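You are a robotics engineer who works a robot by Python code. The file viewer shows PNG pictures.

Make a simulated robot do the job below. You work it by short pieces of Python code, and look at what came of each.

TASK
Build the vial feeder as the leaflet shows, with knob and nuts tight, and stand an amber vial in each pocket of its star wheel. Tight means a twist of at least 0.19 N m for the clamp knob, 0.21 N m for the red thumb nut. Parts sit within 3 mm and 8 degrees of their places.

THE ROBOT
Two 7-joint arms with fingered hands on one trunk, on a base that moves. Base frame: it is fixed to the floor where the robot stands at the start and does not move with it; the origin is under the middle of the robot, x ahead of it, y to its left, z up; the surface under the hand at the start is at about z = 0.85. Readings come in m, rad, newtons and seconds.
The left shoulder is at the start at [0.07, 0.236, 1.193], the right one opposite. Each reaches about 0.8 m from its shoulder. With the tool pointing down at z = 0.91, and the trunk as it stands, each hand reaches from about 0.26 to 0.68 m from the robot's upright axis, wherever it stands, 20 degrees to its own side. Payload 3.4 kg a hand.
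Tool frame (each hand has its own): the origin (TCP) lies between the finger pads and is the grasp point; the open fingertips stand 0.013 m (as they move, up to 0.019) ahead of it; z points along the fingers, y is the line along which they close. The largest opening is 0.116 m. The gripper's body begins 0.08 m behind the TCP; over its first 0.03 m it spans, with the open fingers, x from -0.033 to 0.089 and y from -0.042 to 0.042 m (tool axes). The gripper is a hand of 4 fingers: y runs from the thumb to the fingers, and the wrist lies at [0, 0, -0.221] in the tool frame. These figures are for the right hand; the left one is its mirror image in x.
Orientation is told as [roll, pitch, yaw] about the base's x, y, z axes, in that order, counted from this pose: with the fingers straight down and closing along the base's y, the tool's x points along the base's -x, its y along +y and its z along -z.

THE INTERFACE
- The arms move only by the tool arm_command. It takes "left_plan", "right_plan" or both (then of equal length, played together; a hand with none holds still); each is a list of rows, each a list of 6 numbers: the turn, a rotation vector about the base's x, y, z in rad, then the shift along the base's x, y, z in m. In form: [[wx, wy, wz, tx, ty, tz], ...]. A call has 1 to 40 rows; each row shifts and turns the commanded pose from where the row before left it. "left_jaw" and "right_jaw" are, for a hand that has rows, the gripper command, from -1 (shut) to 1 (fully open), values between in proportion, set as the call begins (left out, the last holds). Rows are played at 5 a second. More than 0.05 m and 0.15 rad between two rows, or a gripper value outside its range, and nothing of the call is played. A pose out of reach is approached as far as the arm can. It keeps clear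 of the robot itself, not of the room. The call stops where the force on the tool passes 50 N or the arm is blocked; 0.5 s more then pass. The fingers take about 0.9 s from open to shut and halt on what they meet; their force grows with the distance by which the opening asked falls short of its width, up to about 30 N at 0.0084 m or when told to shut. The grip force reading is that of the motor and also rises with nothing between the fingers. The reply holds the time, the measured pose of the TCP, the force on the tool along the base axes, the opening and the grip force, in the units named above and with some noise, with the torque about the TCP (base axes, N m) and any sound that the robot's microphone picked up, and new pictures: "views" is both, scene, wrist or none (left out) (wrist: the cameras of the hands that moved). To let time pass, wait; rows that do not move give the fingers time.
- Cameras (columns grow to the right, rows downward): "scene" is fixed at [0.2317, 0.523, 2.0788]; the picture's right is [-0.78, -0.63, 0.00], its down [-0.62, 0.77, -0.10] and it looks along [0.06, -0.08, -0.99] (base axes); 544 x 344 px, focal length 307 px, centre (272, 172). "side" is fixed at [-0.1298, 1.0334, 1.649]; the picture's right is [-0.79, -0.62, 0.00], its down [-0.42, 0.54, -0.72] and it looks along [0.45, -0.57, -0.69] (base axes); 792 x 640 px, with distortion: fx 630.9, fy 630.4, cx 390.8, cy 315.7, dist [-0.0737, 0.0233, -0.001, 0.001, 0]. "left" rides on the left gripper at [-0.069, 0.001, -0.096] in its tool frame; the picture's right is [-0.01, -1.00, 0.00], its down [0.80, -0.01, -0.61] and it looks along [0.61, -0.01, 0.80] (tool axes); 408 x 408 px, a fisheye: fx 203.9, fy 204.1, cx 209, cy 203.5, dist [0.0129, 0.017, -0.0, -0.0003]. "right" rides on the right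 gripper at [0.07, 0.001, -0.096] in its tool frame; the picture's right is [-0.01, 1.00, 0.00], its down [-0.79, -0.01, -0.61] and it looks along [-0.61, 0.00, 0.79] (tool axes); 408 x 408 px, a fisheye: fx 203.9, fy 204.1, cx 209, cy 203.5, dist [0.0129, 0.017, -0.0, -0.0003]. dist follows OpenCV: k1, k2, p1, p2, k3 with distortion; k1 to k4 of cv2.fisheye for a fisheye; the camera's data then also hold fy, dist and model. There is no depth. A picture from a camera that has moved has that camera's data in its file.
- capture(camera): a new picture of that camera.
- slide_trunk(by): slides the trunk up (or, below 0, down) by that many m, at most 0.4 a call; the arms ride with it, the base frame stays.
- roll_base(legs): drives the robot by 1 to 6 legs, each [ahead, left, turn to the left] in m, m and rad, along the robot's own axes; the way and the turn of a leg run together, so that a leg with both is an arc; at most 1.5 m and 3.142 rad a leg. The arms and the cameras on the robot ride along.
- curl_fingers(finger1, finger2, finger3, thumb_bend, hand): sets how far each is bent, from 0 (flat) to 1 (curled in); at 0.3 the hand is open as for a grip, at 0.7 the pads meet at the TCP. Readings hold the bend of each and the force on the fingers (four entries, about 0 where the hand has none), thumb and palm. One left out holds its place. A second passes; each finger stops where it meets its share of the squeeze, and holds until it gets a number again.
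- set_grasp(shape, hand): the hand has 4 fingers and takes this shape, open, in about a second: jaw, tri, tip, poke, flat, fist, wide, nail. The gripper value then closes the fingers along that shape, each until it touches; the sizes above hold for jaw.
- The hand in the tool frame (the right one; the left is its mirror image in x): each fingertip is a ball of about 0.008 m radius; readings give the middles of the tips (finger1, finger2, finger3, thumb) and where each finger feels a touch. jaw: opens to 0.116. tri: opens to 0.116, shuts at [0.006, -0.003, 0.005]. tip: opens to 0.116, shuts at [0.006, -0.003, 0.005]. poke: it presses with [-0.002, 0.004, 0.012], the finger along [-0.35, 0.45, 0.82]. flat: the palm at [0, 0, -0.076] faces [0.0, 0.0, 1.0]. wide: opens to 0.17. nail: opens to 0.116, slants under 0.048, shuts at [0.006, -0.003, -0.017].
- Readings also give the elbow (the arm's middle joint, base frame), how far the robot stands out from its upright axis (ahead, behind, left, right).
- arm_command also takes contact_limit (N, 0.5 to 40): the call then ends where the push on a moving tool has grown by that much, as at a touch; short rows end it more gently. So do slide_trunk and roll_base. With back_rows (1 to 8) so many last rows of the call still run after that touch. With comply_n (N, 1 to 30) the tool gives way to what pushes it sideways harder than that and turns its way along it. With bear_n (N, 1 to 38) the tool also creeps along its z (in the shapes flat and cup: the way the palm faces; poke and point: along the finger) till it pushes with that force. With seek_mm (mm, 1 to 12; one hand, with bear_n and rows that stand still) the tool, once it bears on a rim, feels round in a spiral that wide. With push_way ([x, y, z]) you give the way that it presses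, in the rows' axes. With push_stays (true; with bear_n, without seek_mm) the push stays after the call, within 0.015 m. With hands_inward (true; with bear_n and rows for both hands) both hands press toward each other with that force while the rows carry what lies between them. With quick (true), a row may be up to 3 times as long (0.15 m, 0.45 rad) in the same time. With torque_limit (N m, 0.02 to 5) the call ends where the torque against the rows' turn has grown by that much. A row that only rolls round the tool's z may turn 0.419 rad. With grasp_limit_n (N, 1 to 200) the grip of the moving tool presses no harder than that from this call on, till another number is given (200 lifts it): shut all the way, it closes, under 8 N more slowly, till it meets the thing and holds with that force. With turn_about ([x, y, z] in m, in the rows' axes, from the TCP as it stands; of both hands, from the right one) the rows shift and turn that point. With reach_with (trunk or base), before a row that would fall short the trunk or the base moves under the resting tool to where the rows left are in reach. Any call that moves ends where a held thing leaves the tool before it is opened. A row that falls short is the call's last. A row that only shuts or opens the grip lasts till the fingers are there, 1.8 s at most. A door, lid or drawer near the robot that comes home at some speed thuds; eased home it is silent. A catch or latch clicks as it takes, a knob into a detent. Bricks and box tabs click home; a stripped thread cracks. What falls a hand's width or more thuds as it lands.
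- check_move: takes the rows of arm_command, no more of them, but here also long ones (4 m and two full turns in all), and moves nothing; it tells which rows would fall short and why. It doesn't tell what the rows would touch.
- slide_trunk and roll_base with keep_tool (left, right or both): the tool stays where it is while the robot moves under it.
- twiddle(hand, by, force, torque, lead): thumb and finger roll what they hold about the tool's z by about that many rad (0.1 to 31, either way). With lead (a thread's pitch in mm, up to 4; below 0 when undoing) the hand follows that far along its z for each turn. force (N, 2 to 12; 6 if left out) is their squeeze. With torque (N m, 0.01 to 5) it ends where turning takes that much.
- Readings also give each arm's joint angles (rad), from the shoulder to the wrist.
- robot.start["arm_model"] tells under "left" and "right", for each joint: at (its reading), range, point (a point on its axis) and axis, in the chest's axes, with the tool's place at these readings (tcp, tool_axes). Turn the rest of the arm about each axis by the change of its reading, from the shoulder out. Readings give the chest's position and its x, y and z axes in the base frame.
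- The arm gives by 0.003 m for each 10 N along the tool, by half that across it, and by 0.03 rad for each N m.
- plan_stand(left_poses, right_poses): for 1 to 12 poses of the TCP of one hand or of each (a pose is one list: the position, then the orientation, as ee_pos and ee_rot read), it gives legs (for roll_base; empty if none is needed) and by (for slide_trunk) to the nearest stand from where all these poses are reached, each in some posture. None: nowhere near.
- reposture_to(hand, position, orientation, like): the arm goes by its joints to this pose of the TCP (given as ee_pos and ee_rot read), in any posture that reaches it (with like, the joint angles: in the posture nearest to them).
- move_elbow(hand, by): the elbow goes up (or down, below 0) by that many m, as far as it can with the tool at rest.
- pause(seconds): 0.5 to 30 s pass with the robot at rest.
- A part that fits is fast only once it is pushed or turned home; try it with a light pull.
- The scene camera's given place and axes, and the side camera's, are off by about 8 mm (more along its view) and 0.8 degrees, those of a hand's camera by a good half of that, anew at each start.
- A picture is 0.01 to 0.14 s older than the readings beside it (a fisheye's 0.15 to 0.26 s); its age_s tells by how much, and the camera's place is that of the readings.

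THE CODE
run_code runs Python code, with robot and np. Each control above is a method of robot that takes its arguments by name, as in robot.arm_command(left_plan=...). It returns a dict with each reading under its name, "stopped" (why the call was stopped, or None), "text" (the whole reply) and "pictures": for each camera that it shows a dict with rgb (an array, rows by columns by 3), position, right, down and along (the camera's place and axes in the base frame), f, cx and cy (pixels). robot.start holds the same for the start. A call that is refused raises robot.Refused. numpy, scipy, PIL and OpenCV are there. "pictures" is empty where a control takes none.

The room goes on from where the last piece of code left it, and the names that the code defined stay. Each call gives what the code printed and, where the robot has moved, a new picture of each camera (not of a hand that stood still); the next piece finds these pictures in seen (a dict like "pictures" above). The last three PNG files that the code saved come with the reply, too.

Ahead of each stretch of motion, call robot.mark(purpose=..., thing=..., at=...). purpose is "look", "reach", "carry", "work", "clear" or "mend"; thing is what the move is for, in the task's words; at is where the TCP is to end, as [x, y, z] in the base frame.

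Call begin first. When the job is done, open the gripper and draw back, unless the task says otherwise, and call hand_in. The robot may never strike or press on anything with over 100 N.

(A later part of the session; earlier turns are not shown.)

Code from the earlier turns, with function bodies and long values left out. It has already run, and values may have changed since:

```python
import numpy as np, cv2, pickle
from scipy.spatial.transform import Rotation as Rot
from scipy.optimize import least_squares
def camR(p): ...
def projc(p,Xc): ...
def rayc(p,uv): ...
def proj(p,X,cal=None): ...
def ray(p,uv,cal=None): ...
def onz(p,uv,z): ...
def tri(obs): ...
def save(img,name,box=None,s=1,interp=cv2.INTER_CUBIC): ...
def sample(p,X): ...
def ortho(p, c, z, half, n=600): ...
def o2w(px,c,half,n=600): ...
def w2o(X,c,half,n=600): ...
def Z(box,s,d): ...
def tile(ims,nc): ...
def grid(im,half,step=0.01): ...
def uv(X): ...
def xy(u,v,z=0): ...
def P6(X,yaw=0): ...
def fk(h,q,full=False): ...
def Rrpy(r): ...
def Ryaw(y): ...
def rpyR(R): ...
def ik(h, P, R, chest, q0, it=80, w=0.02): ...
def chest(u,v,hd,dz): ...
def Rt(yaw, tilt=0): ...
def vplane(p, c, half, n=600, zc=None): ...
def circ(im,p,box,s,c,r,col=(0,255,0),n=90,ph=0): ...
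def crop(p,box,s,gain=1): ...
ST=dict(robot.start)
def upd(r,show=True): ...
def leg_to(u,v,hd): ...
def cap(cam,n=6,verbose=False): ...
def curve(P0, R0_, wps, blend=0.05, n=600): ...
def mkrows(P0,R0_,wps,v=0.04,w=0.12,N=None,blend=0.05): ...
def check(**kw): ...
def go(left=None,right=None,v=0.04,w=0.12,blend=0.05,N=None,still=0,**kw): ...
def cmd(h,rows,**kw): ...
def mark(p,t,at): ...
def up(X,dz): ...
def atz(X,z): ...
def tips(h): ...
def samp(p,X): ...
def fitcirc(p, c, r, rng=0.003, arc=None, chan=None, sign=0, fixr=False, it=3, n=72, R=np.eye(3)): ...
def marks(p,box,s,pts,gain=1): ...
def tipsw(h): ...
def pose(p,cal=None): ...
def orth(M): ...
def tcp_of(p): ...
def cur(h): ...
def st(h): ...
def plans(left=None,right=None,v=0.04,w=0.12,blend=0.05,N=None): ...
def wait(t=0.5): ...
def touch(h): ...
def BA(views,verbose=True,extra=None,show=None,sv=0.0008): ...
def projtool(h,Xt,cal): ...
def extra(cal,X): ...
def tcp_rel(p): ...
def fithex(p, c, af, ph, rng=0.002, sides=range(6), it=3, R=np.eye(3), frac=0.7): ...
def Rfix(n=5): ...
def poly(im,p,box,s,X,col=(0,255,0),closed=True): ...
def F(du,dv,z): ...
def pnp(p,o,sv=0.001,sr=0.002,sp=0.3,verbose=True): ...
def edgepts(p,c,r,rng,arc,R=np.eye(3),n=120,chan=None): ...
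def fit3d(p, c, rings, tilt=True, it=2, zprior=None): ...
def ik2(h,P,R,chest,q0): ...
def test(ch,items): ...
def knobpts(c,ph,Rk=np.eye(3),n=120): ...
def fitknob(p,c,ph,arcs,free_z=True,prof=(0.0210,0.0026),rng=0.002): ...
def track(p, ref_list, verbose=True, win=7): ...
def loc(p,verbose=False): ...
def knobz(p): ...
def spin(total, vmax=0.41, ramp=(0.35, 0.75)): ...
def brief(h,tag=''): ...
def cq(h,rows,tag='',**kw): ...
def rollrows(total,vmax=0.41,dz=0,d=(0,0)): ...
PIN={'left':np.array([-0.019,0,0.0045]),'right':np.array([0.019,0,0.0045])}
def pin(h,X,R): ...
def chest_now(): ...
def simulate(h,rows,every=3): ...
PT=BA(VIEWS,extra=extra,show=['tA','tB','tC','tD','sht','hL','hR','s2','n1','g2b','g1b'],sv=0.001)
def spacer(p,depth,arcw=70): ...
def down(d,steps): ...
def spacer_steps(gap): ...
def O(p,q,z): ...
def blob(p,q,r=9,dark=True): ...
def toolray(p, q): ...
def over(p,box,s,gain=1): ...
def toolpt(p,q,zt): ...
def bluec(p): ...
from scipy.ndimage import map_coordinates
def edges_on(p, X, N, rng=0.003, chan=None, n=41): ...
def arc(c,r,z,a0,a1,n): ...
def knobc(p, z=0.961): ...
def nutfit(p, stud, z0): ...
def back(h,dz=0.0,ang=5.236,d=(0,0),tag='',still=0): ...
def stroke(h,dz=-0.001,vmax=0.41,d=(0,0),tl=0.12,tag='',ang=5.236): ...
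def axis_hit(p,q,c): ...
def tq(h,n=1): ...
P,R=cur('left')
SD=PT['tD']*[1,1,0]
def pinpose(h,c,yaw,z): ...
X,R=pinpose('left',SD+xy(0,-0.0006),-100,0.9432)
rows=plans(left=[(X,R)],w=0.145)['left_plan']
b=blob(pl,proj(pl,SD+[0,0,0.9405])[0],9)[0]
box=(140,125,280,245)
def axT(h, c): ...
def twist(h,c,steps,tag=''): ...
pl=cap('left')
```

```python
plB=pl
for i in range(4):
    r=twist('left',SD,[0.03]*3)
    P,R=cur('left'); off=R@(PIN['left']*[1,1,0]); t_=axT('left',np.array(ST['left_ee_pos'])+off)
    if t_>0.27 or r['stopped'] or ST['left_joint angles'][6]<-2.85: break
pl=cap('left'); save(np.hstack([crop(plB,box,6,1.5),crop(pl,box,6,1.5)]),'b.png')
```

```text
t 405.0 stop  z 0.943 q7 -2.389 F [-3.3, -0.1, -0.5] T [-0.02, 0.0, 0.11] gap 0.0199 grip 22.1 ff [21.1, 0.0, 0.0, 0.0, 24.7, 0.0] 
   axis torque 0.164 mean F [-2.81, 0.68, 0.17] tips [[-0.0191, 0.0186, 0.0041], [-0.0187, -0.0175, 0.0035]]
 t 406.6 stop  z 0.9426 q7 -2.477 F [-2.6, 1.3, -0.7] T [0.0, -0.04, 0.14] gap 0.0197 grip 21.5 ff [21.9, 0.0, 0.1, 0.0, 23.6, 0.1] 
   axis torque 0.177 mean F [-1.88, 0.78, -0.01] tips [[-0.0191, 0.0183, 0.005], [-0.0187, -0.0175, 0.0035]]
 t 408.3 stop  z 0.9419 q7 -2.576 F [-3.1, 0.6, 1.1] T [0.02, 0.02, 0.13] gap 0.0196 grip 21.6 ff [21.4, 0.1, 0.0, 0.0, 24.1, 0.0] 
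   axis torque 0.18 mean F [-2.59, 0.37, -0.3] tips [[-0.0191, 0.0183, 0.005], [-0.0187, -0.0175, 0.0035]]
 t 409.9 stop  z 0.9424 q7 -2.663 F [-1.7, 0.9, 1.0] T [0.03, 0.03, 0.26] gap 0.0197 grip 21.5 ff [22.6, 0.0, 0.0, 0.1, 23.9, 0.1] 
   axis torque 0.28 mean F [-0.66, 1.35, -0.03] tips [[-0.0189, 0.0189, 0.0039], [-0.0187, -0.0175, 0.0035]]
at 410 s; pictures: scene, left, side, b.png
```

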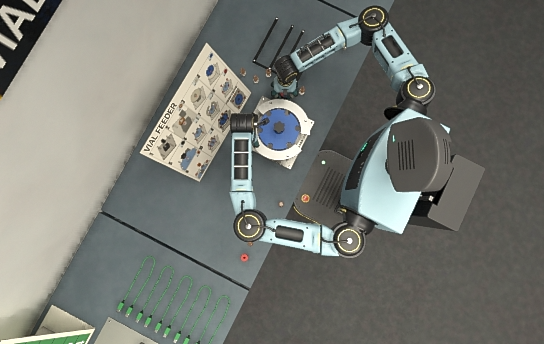

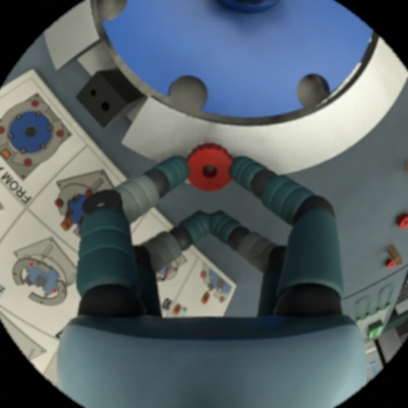

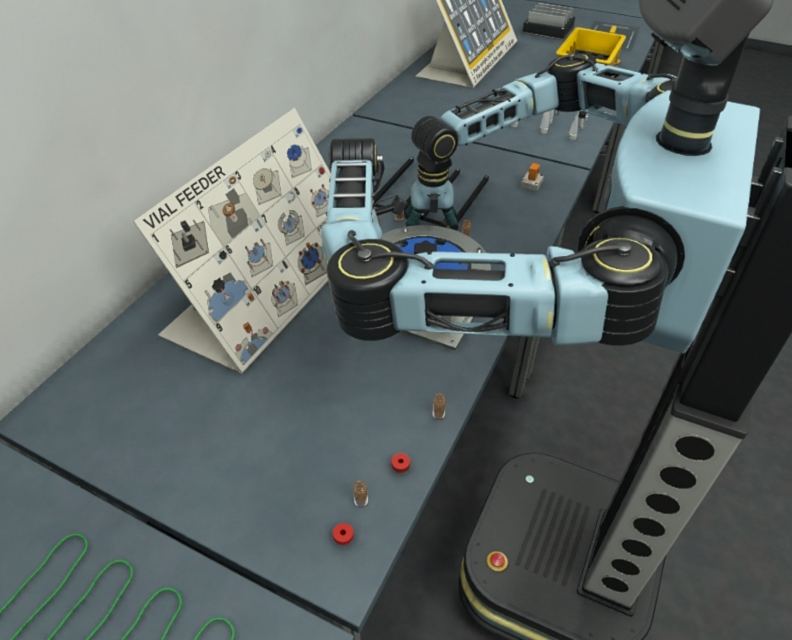

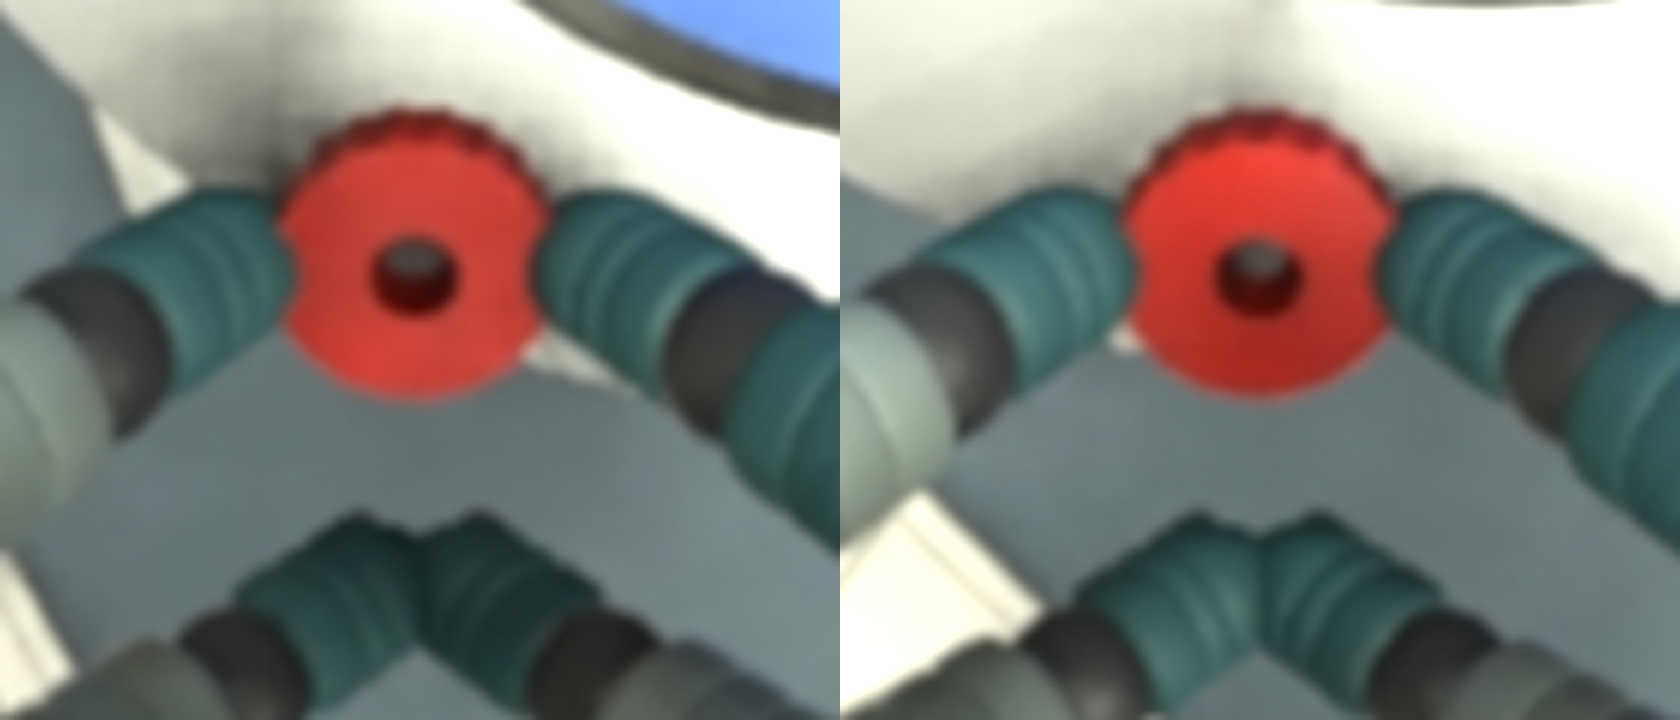

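```python
r=twist('left',SD,[0.035]*3)
def standT(h,n=2):
    out=[]
    for i in range(n):
        wait(0.5); P,R=cur(h); off=R@(PIN[h]*[1,1,0]); out.append(axT(h,np.array(ST[h+'_ee_pos'])+off))
    return out
print(standT('left'))
pl=cap('left'); save(np.hstack([crop(plB,box,6,1.5),crop(pl,box,6,1.5)]),'b.png')
```

```text
t 411.6 stop  z 0.9416 q7 -2.768 F [0.6, 0.5, -0.5] T [-0.01, -0.02, 0.26] gap 0.0196 grip 21.4 ff [24.0, 0.1, 0.0, 0.0, 23.6, 0.0] 
   axis torque 0.259 mean F [0.66, 1.39, 0.1] tips [[-0.0187, 0.0193, 0.0052], [-0.0187, -0.0175, 0.0035]]
[np.float64(0.268), np.float64(0.291)]
at 413 s; pictures: scene, left, side, b.png
```

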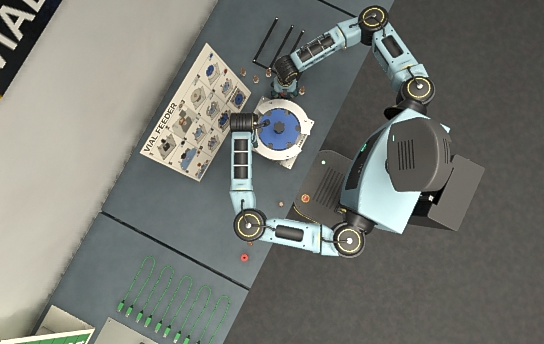

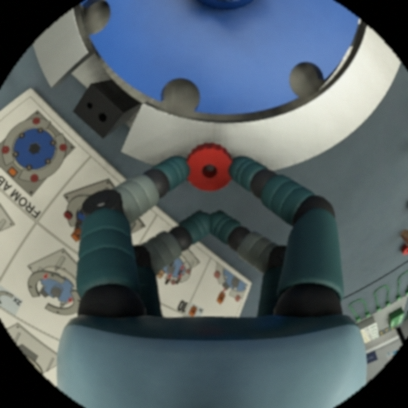

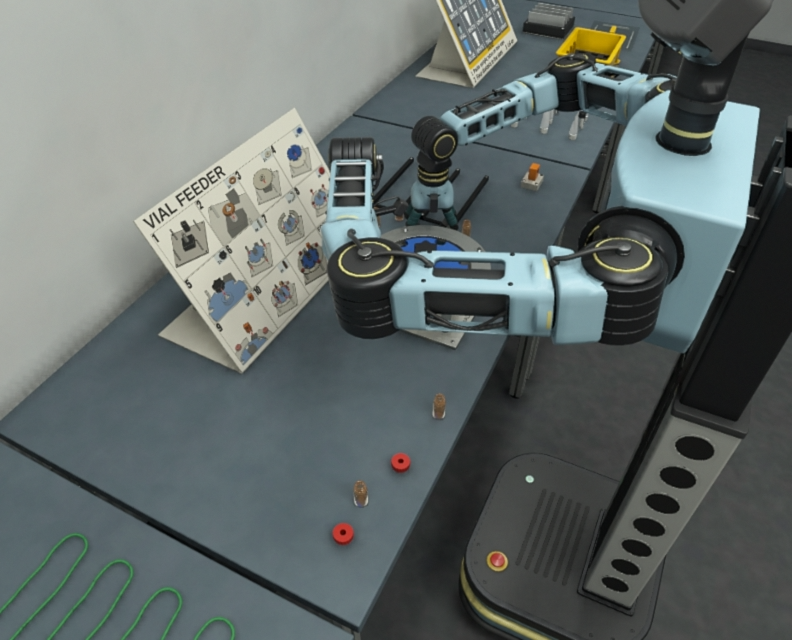

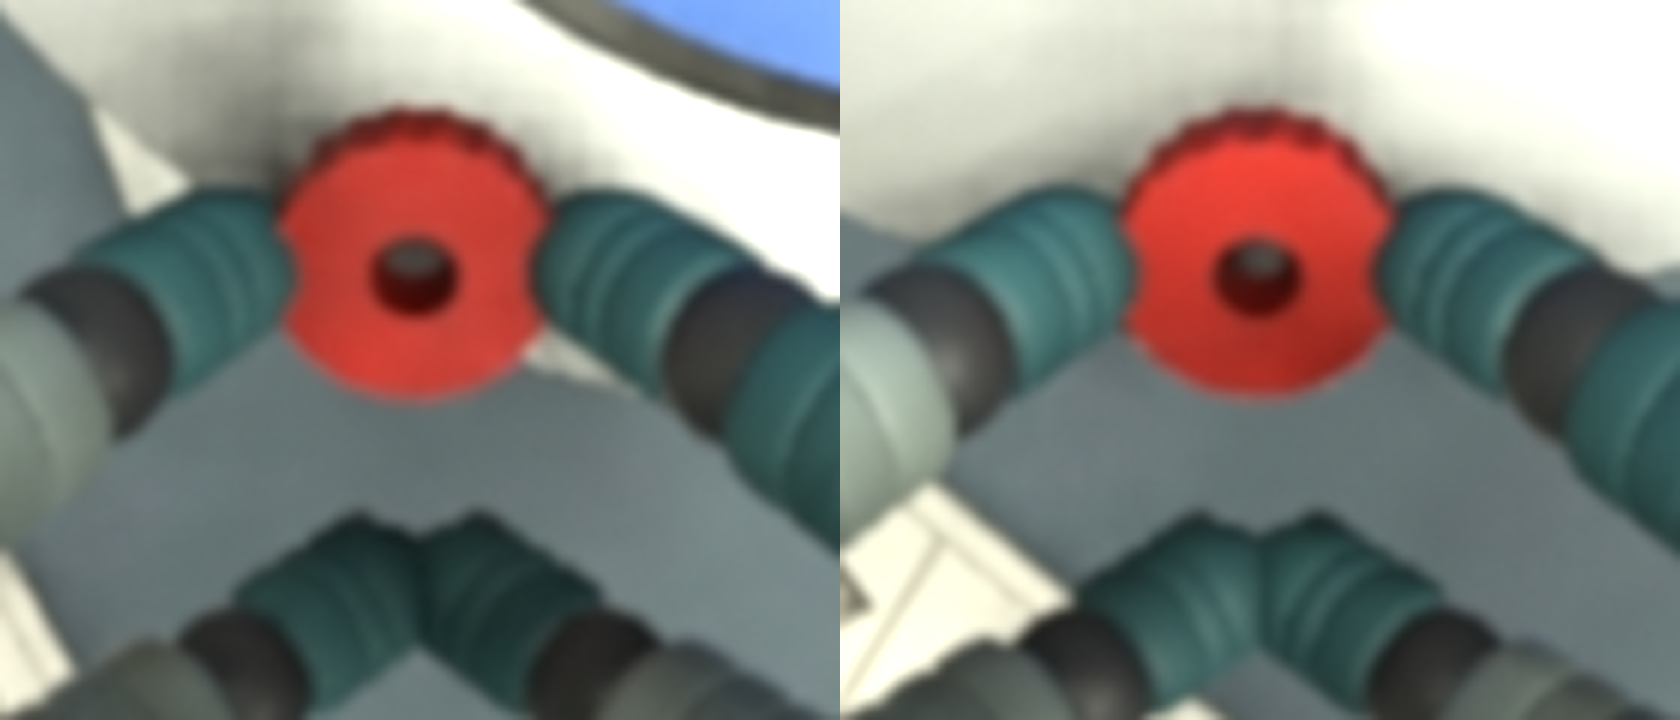

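```python
r=twist('left',SD,[0.03]*3)
pr=cap('right'); b=blob(pr,(205,204),10)[0]; tp=toolpt(pr,b,0.001); print(b,tp)
P,R=cur('right'); d=R@(tp*[1,1,0])
mark('clear','red thumb nut',cur('left')[0]+[0,0,0.02])
r=robot.arm_command(left_plan=[[0]*6,[0,0,0,0,0,0.003],[0,0,0,0,0,0.012]],left_jaw=-0.4,right_plan=[[0,0,0,float(d[0]),float(d[1]),0.0003],[0]*6,[0]*6],right_jaw=-0.6); upd(r,False); brief('left'); brief('right')
mark('reach','red thumb nut',P)
r=cq('right',[[0]*6,[0]*6],jaw=-1,grasp_limit_n=10); print(tips('right'))
pr=cap('right'); pl=cap('left'); save(np.hstack([crop(pr,(155,150,255,250),8,1.4),crop(pl,(155,110,255,210),8,1.4)]),'b.png')
b=blob(pr,(206,204),10)[0]; print(b,toolpt(pr,b,0.001))
WL=[(xy(0.50,0.31,0.99),Rt(-120)),(xy(0.40,0.45,0.99),Rt(-10)),(xy(0.3025,0.5609,0.96),Rt(85)),(xy(0.3025,0.5609,0.90),Rt(90))]
check(left=WL+[(xy(0.3025,0.5609,0.866),Rt(90))],w=0.145)
simulate('left',plans(left=WL+[(xy(0.3025,0.5609,0.866),Rt(90))],w=0.145)['left_plan'],4)
```

```text
t 414.2 stop  z 0.9419 q7 -2.864 F [-1.7, -0.4, 0.1] T [0.03, 0.02, 0.27] gap 0.0197 grip 22.3 ff [22.6, 0.1, 0.0, 0.1, 24.8, 0.0] 
   axis torque 0.276 mean F [-0.74, -0.68, 0.24] tips [[-0.0187, 0.0193, 0.0052], [-0.0187, -0.0175, 0.0035]]
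[204.9307 204.1959] [-0.0013 -0.0015  0.001 ]
 t 415.5 stop  z 0.9576 q7 -2.871 F [-0.2, -0.7, -0.8] T [0.03, -0.03, -0.01] gap 0.0353 grip 0.0 ff [0.1, 0.0, 0.1, 0.1, 0.0, 0.0] 
 t 415.5 stop  z 0.8654 q7 -2.642 F [0.2, -0.5, 0.3] T [-0.01, -0.01, 0.01] gap 0.024 grip 0.1 ff [0.0, 0.0, 0.0, 0.0, 0.0, 0.1] 
 t 417.3 stop  z 0.8653 q7 -2.642 F [-0.2, 0.9, 0.0] T [0.0, 0.0, 0.04] gap 0.0001 grip 10.5 ff [0.1, 5.3, 5.5, 0.0, 0.1, 0.0] 
[[ 0.0192  0.0039  0.0023]
 [-0.0195  0.0041  0.0033]
 [-0.0184 -0.0023  0.003 ]
 [ 0.0188 -0.0041  0.0031]]
[209.4168 203.2616] [-0.0007  0.001   0.001 ]
33 rows; every row is in reach
left fingertips at the last pose, as now bent (base frame): [[0.154, 0.624, 0.861], [0.162, 0.587, 0.862], [0.211, 0.597, 0.862], [0.203, 0.634, 0.862]]
0 tcp [0.514 0.288 0.961] wr [0.515 0.288 1.182] elb [0.35 0.54 1.18] q [ 1.49  0.44 -1.51  1.52 -1.64  1.59 -2.84] 0.0
4 tcp [0.485 0.331 0.988] wr [0.485 0.33  1.21 ] elb [0.33 0.59 1.19] q [ 1.52  0.63 -1.48  1.74 -1.59  1.64 -2.32] 0.0
8 tcp [0.458 0.369 0.99 ] wr [0.458 0.369 1.211] elb [0.3  0.63 1.19] q [ 1.52  0.8  -1.47  1.92 -1.58  1.64 -1.77] 0.0
12 tcp [0.43  0.407 0.99 ] wr [0.43  0.407 1.211] elb [0.27 0.66 1.19] q [ 1.51  0.98 -1.46  2.07 -1.57  1.64 -1.25] 0.0
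16 tcp [0.402 0.445 0.988] wr [0.402 0.445 1.209] elb [0.23 0.69 1.19] q [ 1.5   1.16 -1.45  2.2  -1.56  1.63 -0.75] 0.0
20 tcp [0.373 0.481 0.982] wr [0.373 0.481 1.203] elb [0.18 0.72 1.19] q [ 1.48  1.35 -1.46  2.32 -1.56  1.6  -0.28] 0.0
24 tcp [0.343 0.515 0.972] wr [0.343 0.515 1.194] elb [0.12 0.73 1.2 ] q [ 1.46  1.55 -1.47  2.41 -1.58  1.56  0.16] 0.0
28 tcp [0.314 0.548 0.959] wr [0.314 0.548 1.18 ] elb [0.07 0.73 1.2 ] q [ 1.43  1.75 -1.51  2.48 -1.61  1.5   0.58] 0.0
32 tcp [0.302 0.561 0.866] wr [0.302 0.561 1.087] elb [0.07 0.73 1.2 ] q [ 1.26  1.73 -1.73  2.41 -1.89  1.23  0.73] 0.0
at 417 s; pictures: scene, right, left, side, b.png
```

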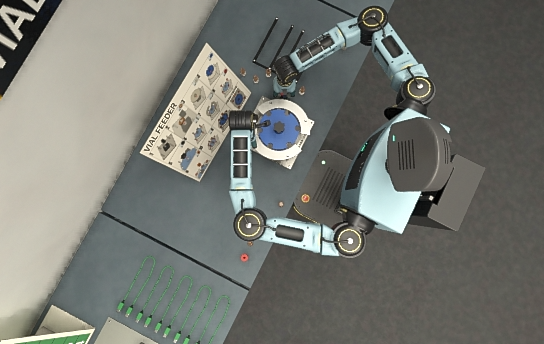

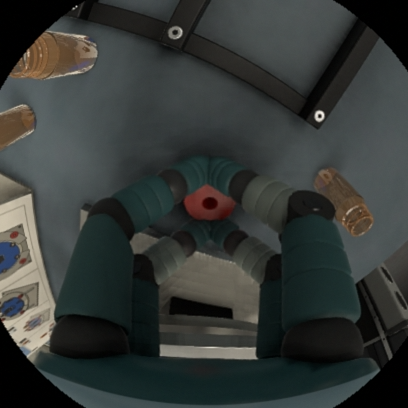

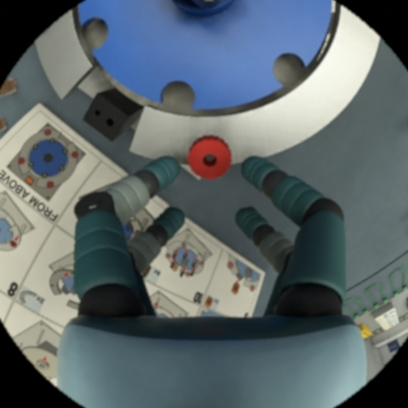

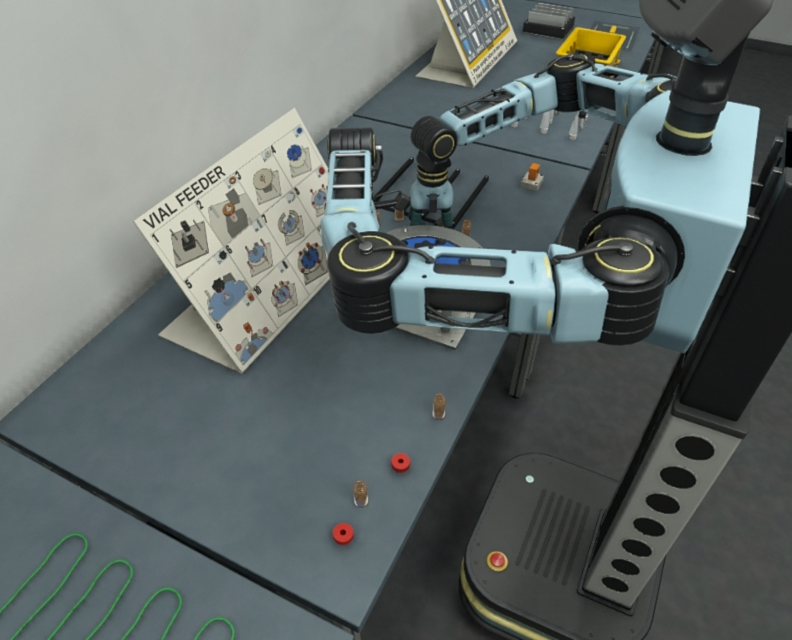

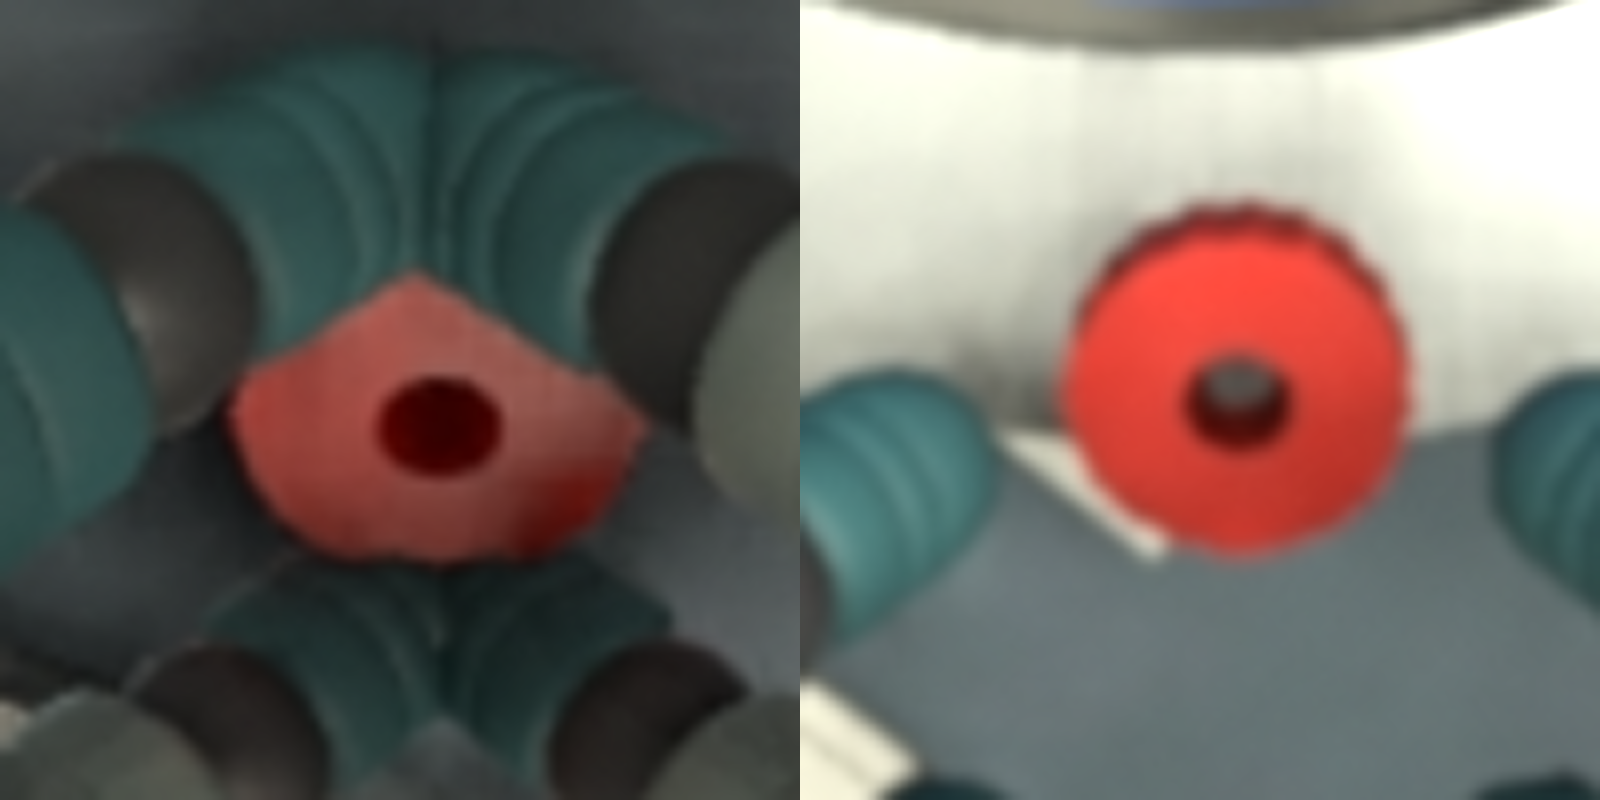

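```python
WR=[(xy(0.4829,0.0396,0.965),Rt(117)),(xy(0.5035,0.1211,0.98),Rt(122)),(xy(0.5035,0.1211,0.957),Rt(122))]
WL=[(xy(0.50,0.31,0.99),Rt(-120)),(xy(0.40,0.45,0.99),Rt(-10)),(xy(0.3025,0.5609,0.96),Rt(85)),(xy(0.3025,0.5609,0.90),Rt(90))]
mark('carry','red thumb nut',xy(0.5035,0.1211,0.946))
go(left=WL,right=WR,w=0.145,still=2,left_jaw=-0.55)
pl=cap('left'); pr=cap('right'); ps=cap('side')
M={k:PT[k] for k in ['tA','tB','tC','tD','pNL','pNR','pFL','pFR','hL','hR','r1','r3','r4']}
save(marks(pr,(0,0,408,408),2.5,M,1.2),'a.png')
save(marks(pl,(0,0,408,408),2,{k:PT[k] for k in ['n3','n4','pNL','tC']},1.2),'b.png')
save(over(ps,(365,200,455,280),10,1.3),'s.png')
```

```text
t 425.1 stopped: None
left uvz [0.3029 0.5619 0.9014] rpy [ 0.3 -0.1 90.2] (ee-cam [ 0.0009 -0.0026 -0.0013] ) F [-0.6, 0.8, 0.5] T [-0.02, -0.01, -0.03] gap 0.0263 grip 0.1 ff [0.1, 0.0, 0.0, 0.0, 0.1, 0.1] 
   q [1.237, 1.773, -1.56, 2.464, -1.778, 1.326, 0.728] elb [0.07 0.73 1.2 ]
right uvz [0.5018 0.1231 0.9577] rpy [ -0.3   0.  121.8] (ee-cam [-0.0001 -0.0011 -0.0013] ) F [-0.7, 0.5, 0.4] T [0.02, -0.01, 0.02] gap 0.0001 grip 10.5 ff [0.1, 0.0, 0.1, 0.0, 0.0, 0.0] 
   q [1.473, 0.548, -1.494, 1.642, 1.485, -1.599, -2.611] elb [ 0.33 -0.13  1.17]
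at 425 s; pictures: scene, right, left, side, a.png, b.png, s.png
```

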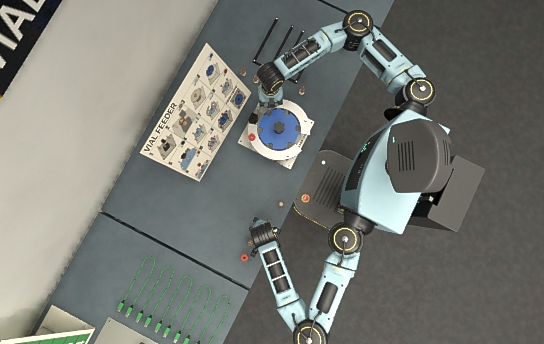

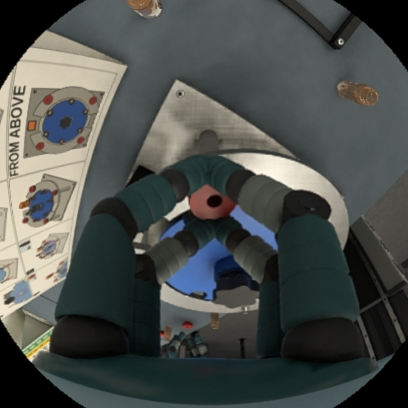

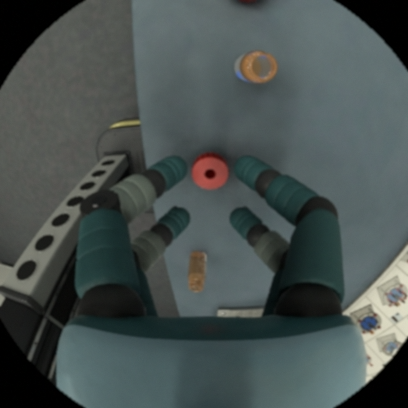

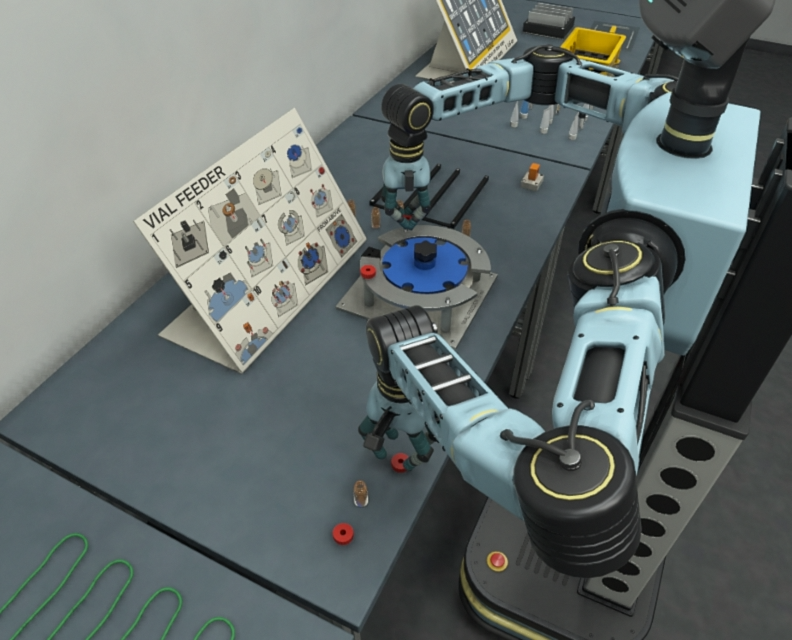

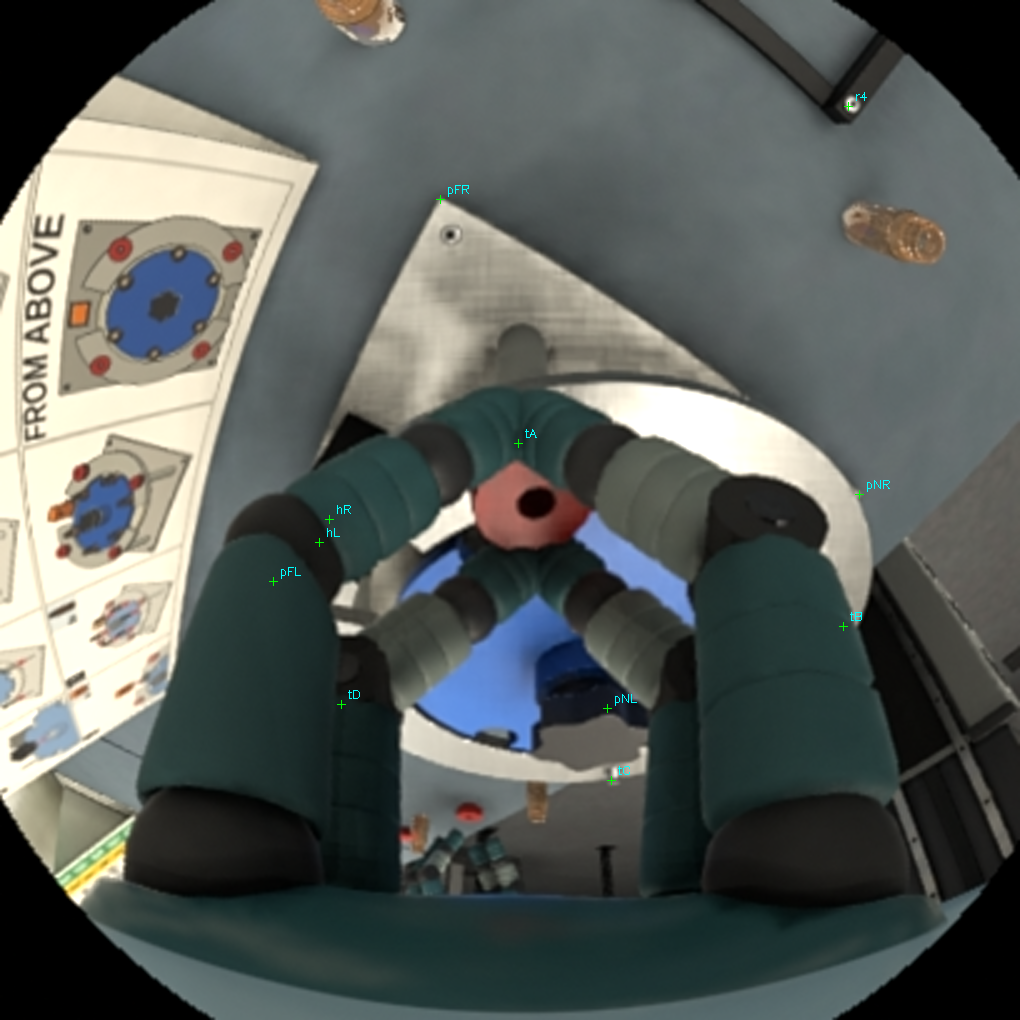

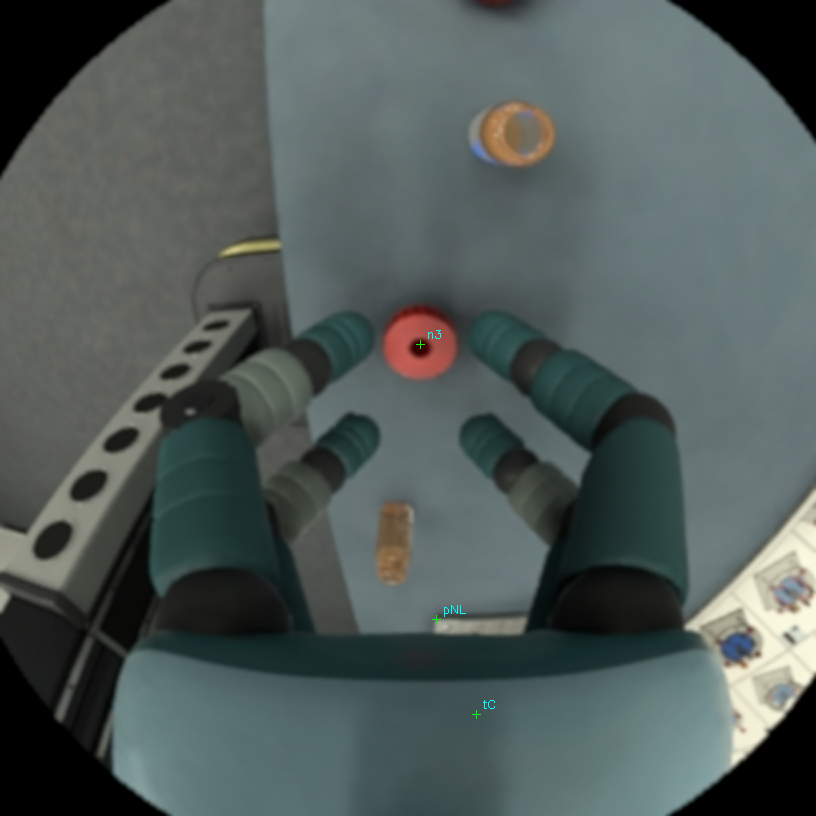

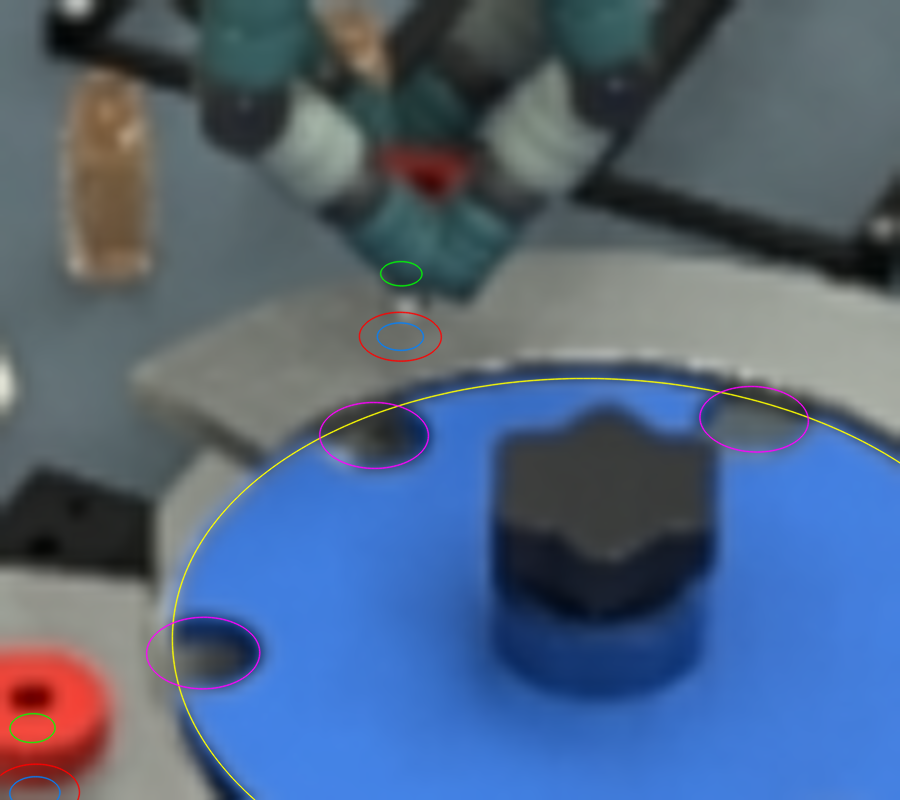

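```python
box=(180,170,250,235); save(crop(pr,box,13,1.4),'a.png'); print(tips('right'))
pv6=pl
```

```text
[[ 0.0184  0.0038  0.0025]
 [-0.0193  0.0073  0.0046]
 [-0.0185  0.0001  0.0015]
 [ 0.0189 -0.0043  0.004 ]]
at 425 s; pictures: a.png
```

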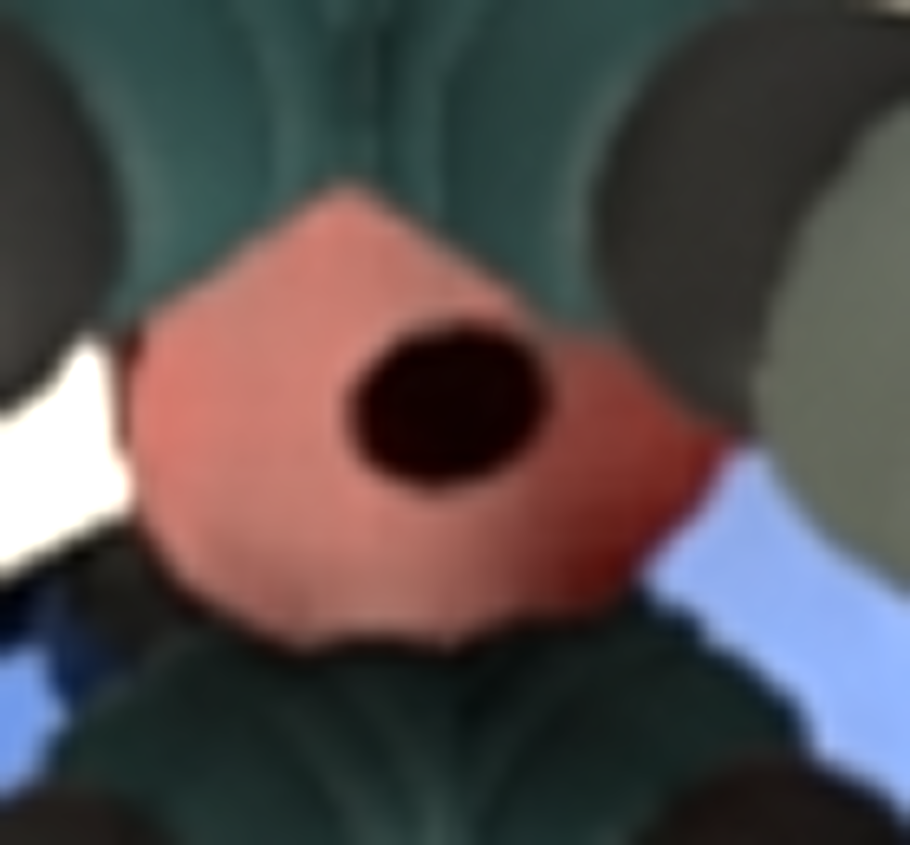

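```python
def holeedge(p,q0,rmax=11):
    g=p['rgb'][...,0].astype(float); pts=[]
    for a in np.radians(np.arange(0,360,12)):
        s=np.linspace(2,rmax,50); I=map_coordinates(g,[q0[1]+s*np.sin(a),q0[0]+s*np.cos(a)],order=3)
        G=np.gradient(I); j=G.argmax(); lo=I[max(0,j-12):j].min() if j>0 else I[0]; hi=I[j:j+12].max(); m=(lo+hi)/2
        k=np.arange(max(0,j-8),min(49,j+8)); kk=[i for i in k if I[i]<=m<I[i+1]]
        if kk:
            i=kk[0]; ss=s[i]+(m-I[i])/(I[i+1]-I[i])*(s[1]-s[0]); pts.append([q0[0]+ss*np.cos(a),q0[1]+ss*np.sin(a)])
    return np.array(pts)
def nutpose(p,hp,rp,x0=(0,0,0.002,0,0),rh=None):
    P,R=tcp_of(p); pp=dict(p); pp.pop('dcal',None)
    def rays(q):
        o,dv=ray(pp,np.array(q,float)); return R.T@(o-P),np.atleast_2d(dv)@R
    o,Dh=rays(hp); Dr=rays(rp)[1] if len(rp) else None
    def rad(x,D):
        n=np.array([x[3],x[4],-1.0]); n/=np.linalg.norm(n); t=((x[:3]-o)@n)/(D@n); return np.linalg.norm(o+t[:,None]*D-x[:3],axis=1)
    def f(x):
        e=[(rad(x,Dh)-x[5])/0.0001,[(x[5]-(rh or 0.0043))/(0.00003 if rh else 0.0005)],[(x[2]-x0[2])/0.003]]
        if Dr is not None: e.append((rad(x,Dr)-0.014)/0.0002)
        return np.concatenate(e)
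    s=least_squares(f,np.r_[x0,0.0043],loss='soft_l1',x_scale=[.001,.001,.001,.05,.05,.001]); x=s.x
    n=np.array([x[3],x[4],-1.0]); n/=np.linalg.norm(n)
    print('top',x[:3].round(4),'tilt x,y deg',np.degrees(x[3:5]).round(1),'rh',x[5].round(5),'bottom',(x[:3]-0.0125*n).round(4),'rms',np.sqrt(np.mean(s.fun**2)).round(2))
    return x[:3],n
hp=holeedge(pr,(214.1,200.5))
rp=np.array([[133,400],[130,450],[140,520],[175,575],[230,620],[690,515],[722,470],[655,555]])/13+[179.5,169.5]
c,n=nutpose(pr,hp,rp); c,n2_=nutpose(pr,hp,[])
```

```text
top [-0.0009  0.0036  0.0034] tilt x,y deg [-0.1 11.8] rh 0.00435 bottom [-0.0009  0.0011  0.0157] rms 0.76
top [0.0006 0.0035 0.0014] tilt x,y deg [-0.3  9.6] rh 0.00423 bottom [0.0007 0.0014 0.0138] rms 0.51
at 425 s; pictures: none, as the robot has not moved
```

```python
def corner(p,q,w=5):
    g=p['rgb'].mean(2).astype(np.float32); c=np.array([[q]],np.float32)
    cv2.cornerSubPix(g,c,(w,w),(-1,-1),(cv2.TERM_CRITERIA_EPS+cv2.TERM_CRITERIA_MAX_ITER,50,0.001)); return c.ravel()
qF=corner(pr,(176,78.5)); q4=blob(pr,(340,41.3),2)[0]; print(qF,proj(pr,PT['pFR']),q4,proj(pr,PT['r4']))
pnp(pr,dict(pFR=tuple(qF),r4=tuple(q4)),sv=0.0012,sr=0.002,sp=0.4)
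Pr,Rr=tcp_rel(pr); print(uv(Pr))
nt=np.array([-0.002,np.sin(np.radians(11)),-np.cos(np.radians(11))]); bt=np.array([-0.0004,0.0012,0.015])
def level(R,nt):
    a=R@nt; ax=np.cross(a,[0,0,1.]); return Rot.from_rotvec(ax/np.linalg.norm(ax)*np.arcsin(np.linalg.norm(ax))).as_matrix()@R
Rn=level(Rr,nt); Xn=PT['tA']+[0,0,0.005]-Rn@bt; print(uv(Xn))
P,R=cur('right')
go(right=[(P+(Xn-Pr),Rn@Rr.T@R)],v=0.004,w=0.06,still=2)
pr=cap('right'); ps=cap('side')
hp=holeedge(pr,(214.1,200.5)); c,n=nutpose(pr,hp,rp)
save(marks(pr,(0,0,408,408),2.5,M,1.2),'a.png'); save(over(ps,(365,200,455,280),10,1.3),'s.png')
```

```text
[175.9245  79.0035] [[176.2468  79.6804]] [339.6545  40.539 ] [[339.5972  42.6591]]
dcal [ 0.0003  0.0006  0.0009 -0.0005 -0.0012  0.0017] res {'pFR': (0.1, 0.4), 'r4': (0.0, -0.6)}
[0.5012 0.1239 0.9573]
[0.5072 0.1229 0.9535]
t 426.8 stopped: None
right uvz [0.5076 0.1202 0.9524] rpy [ 11.4  -0.1 121.7] (ee-cam [ 0.0004 -0.001  -0.0009] ) F [-0.1, 0.2, -0.1] T [-0.03, -0.01, 0.03] gap 0.0001 grip 9.9 ff [0.0, 0.0, 0.0, 0.0, 0.1, 0.0] 
   q [1.492, 0.387, -1.532, 1.367, 1.58, -1.745, -2.716] elb [ 0.35 -0.09  1.17]
top [-0.001   0.0036  0.0037] tilt x,y deg [ 0.9 12. ] rh 0.00433 bottom [-0.0012  0.001   0.0159] rms 0.78
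at 427 s; pictures: scene, right, side, a.png, s.png
```

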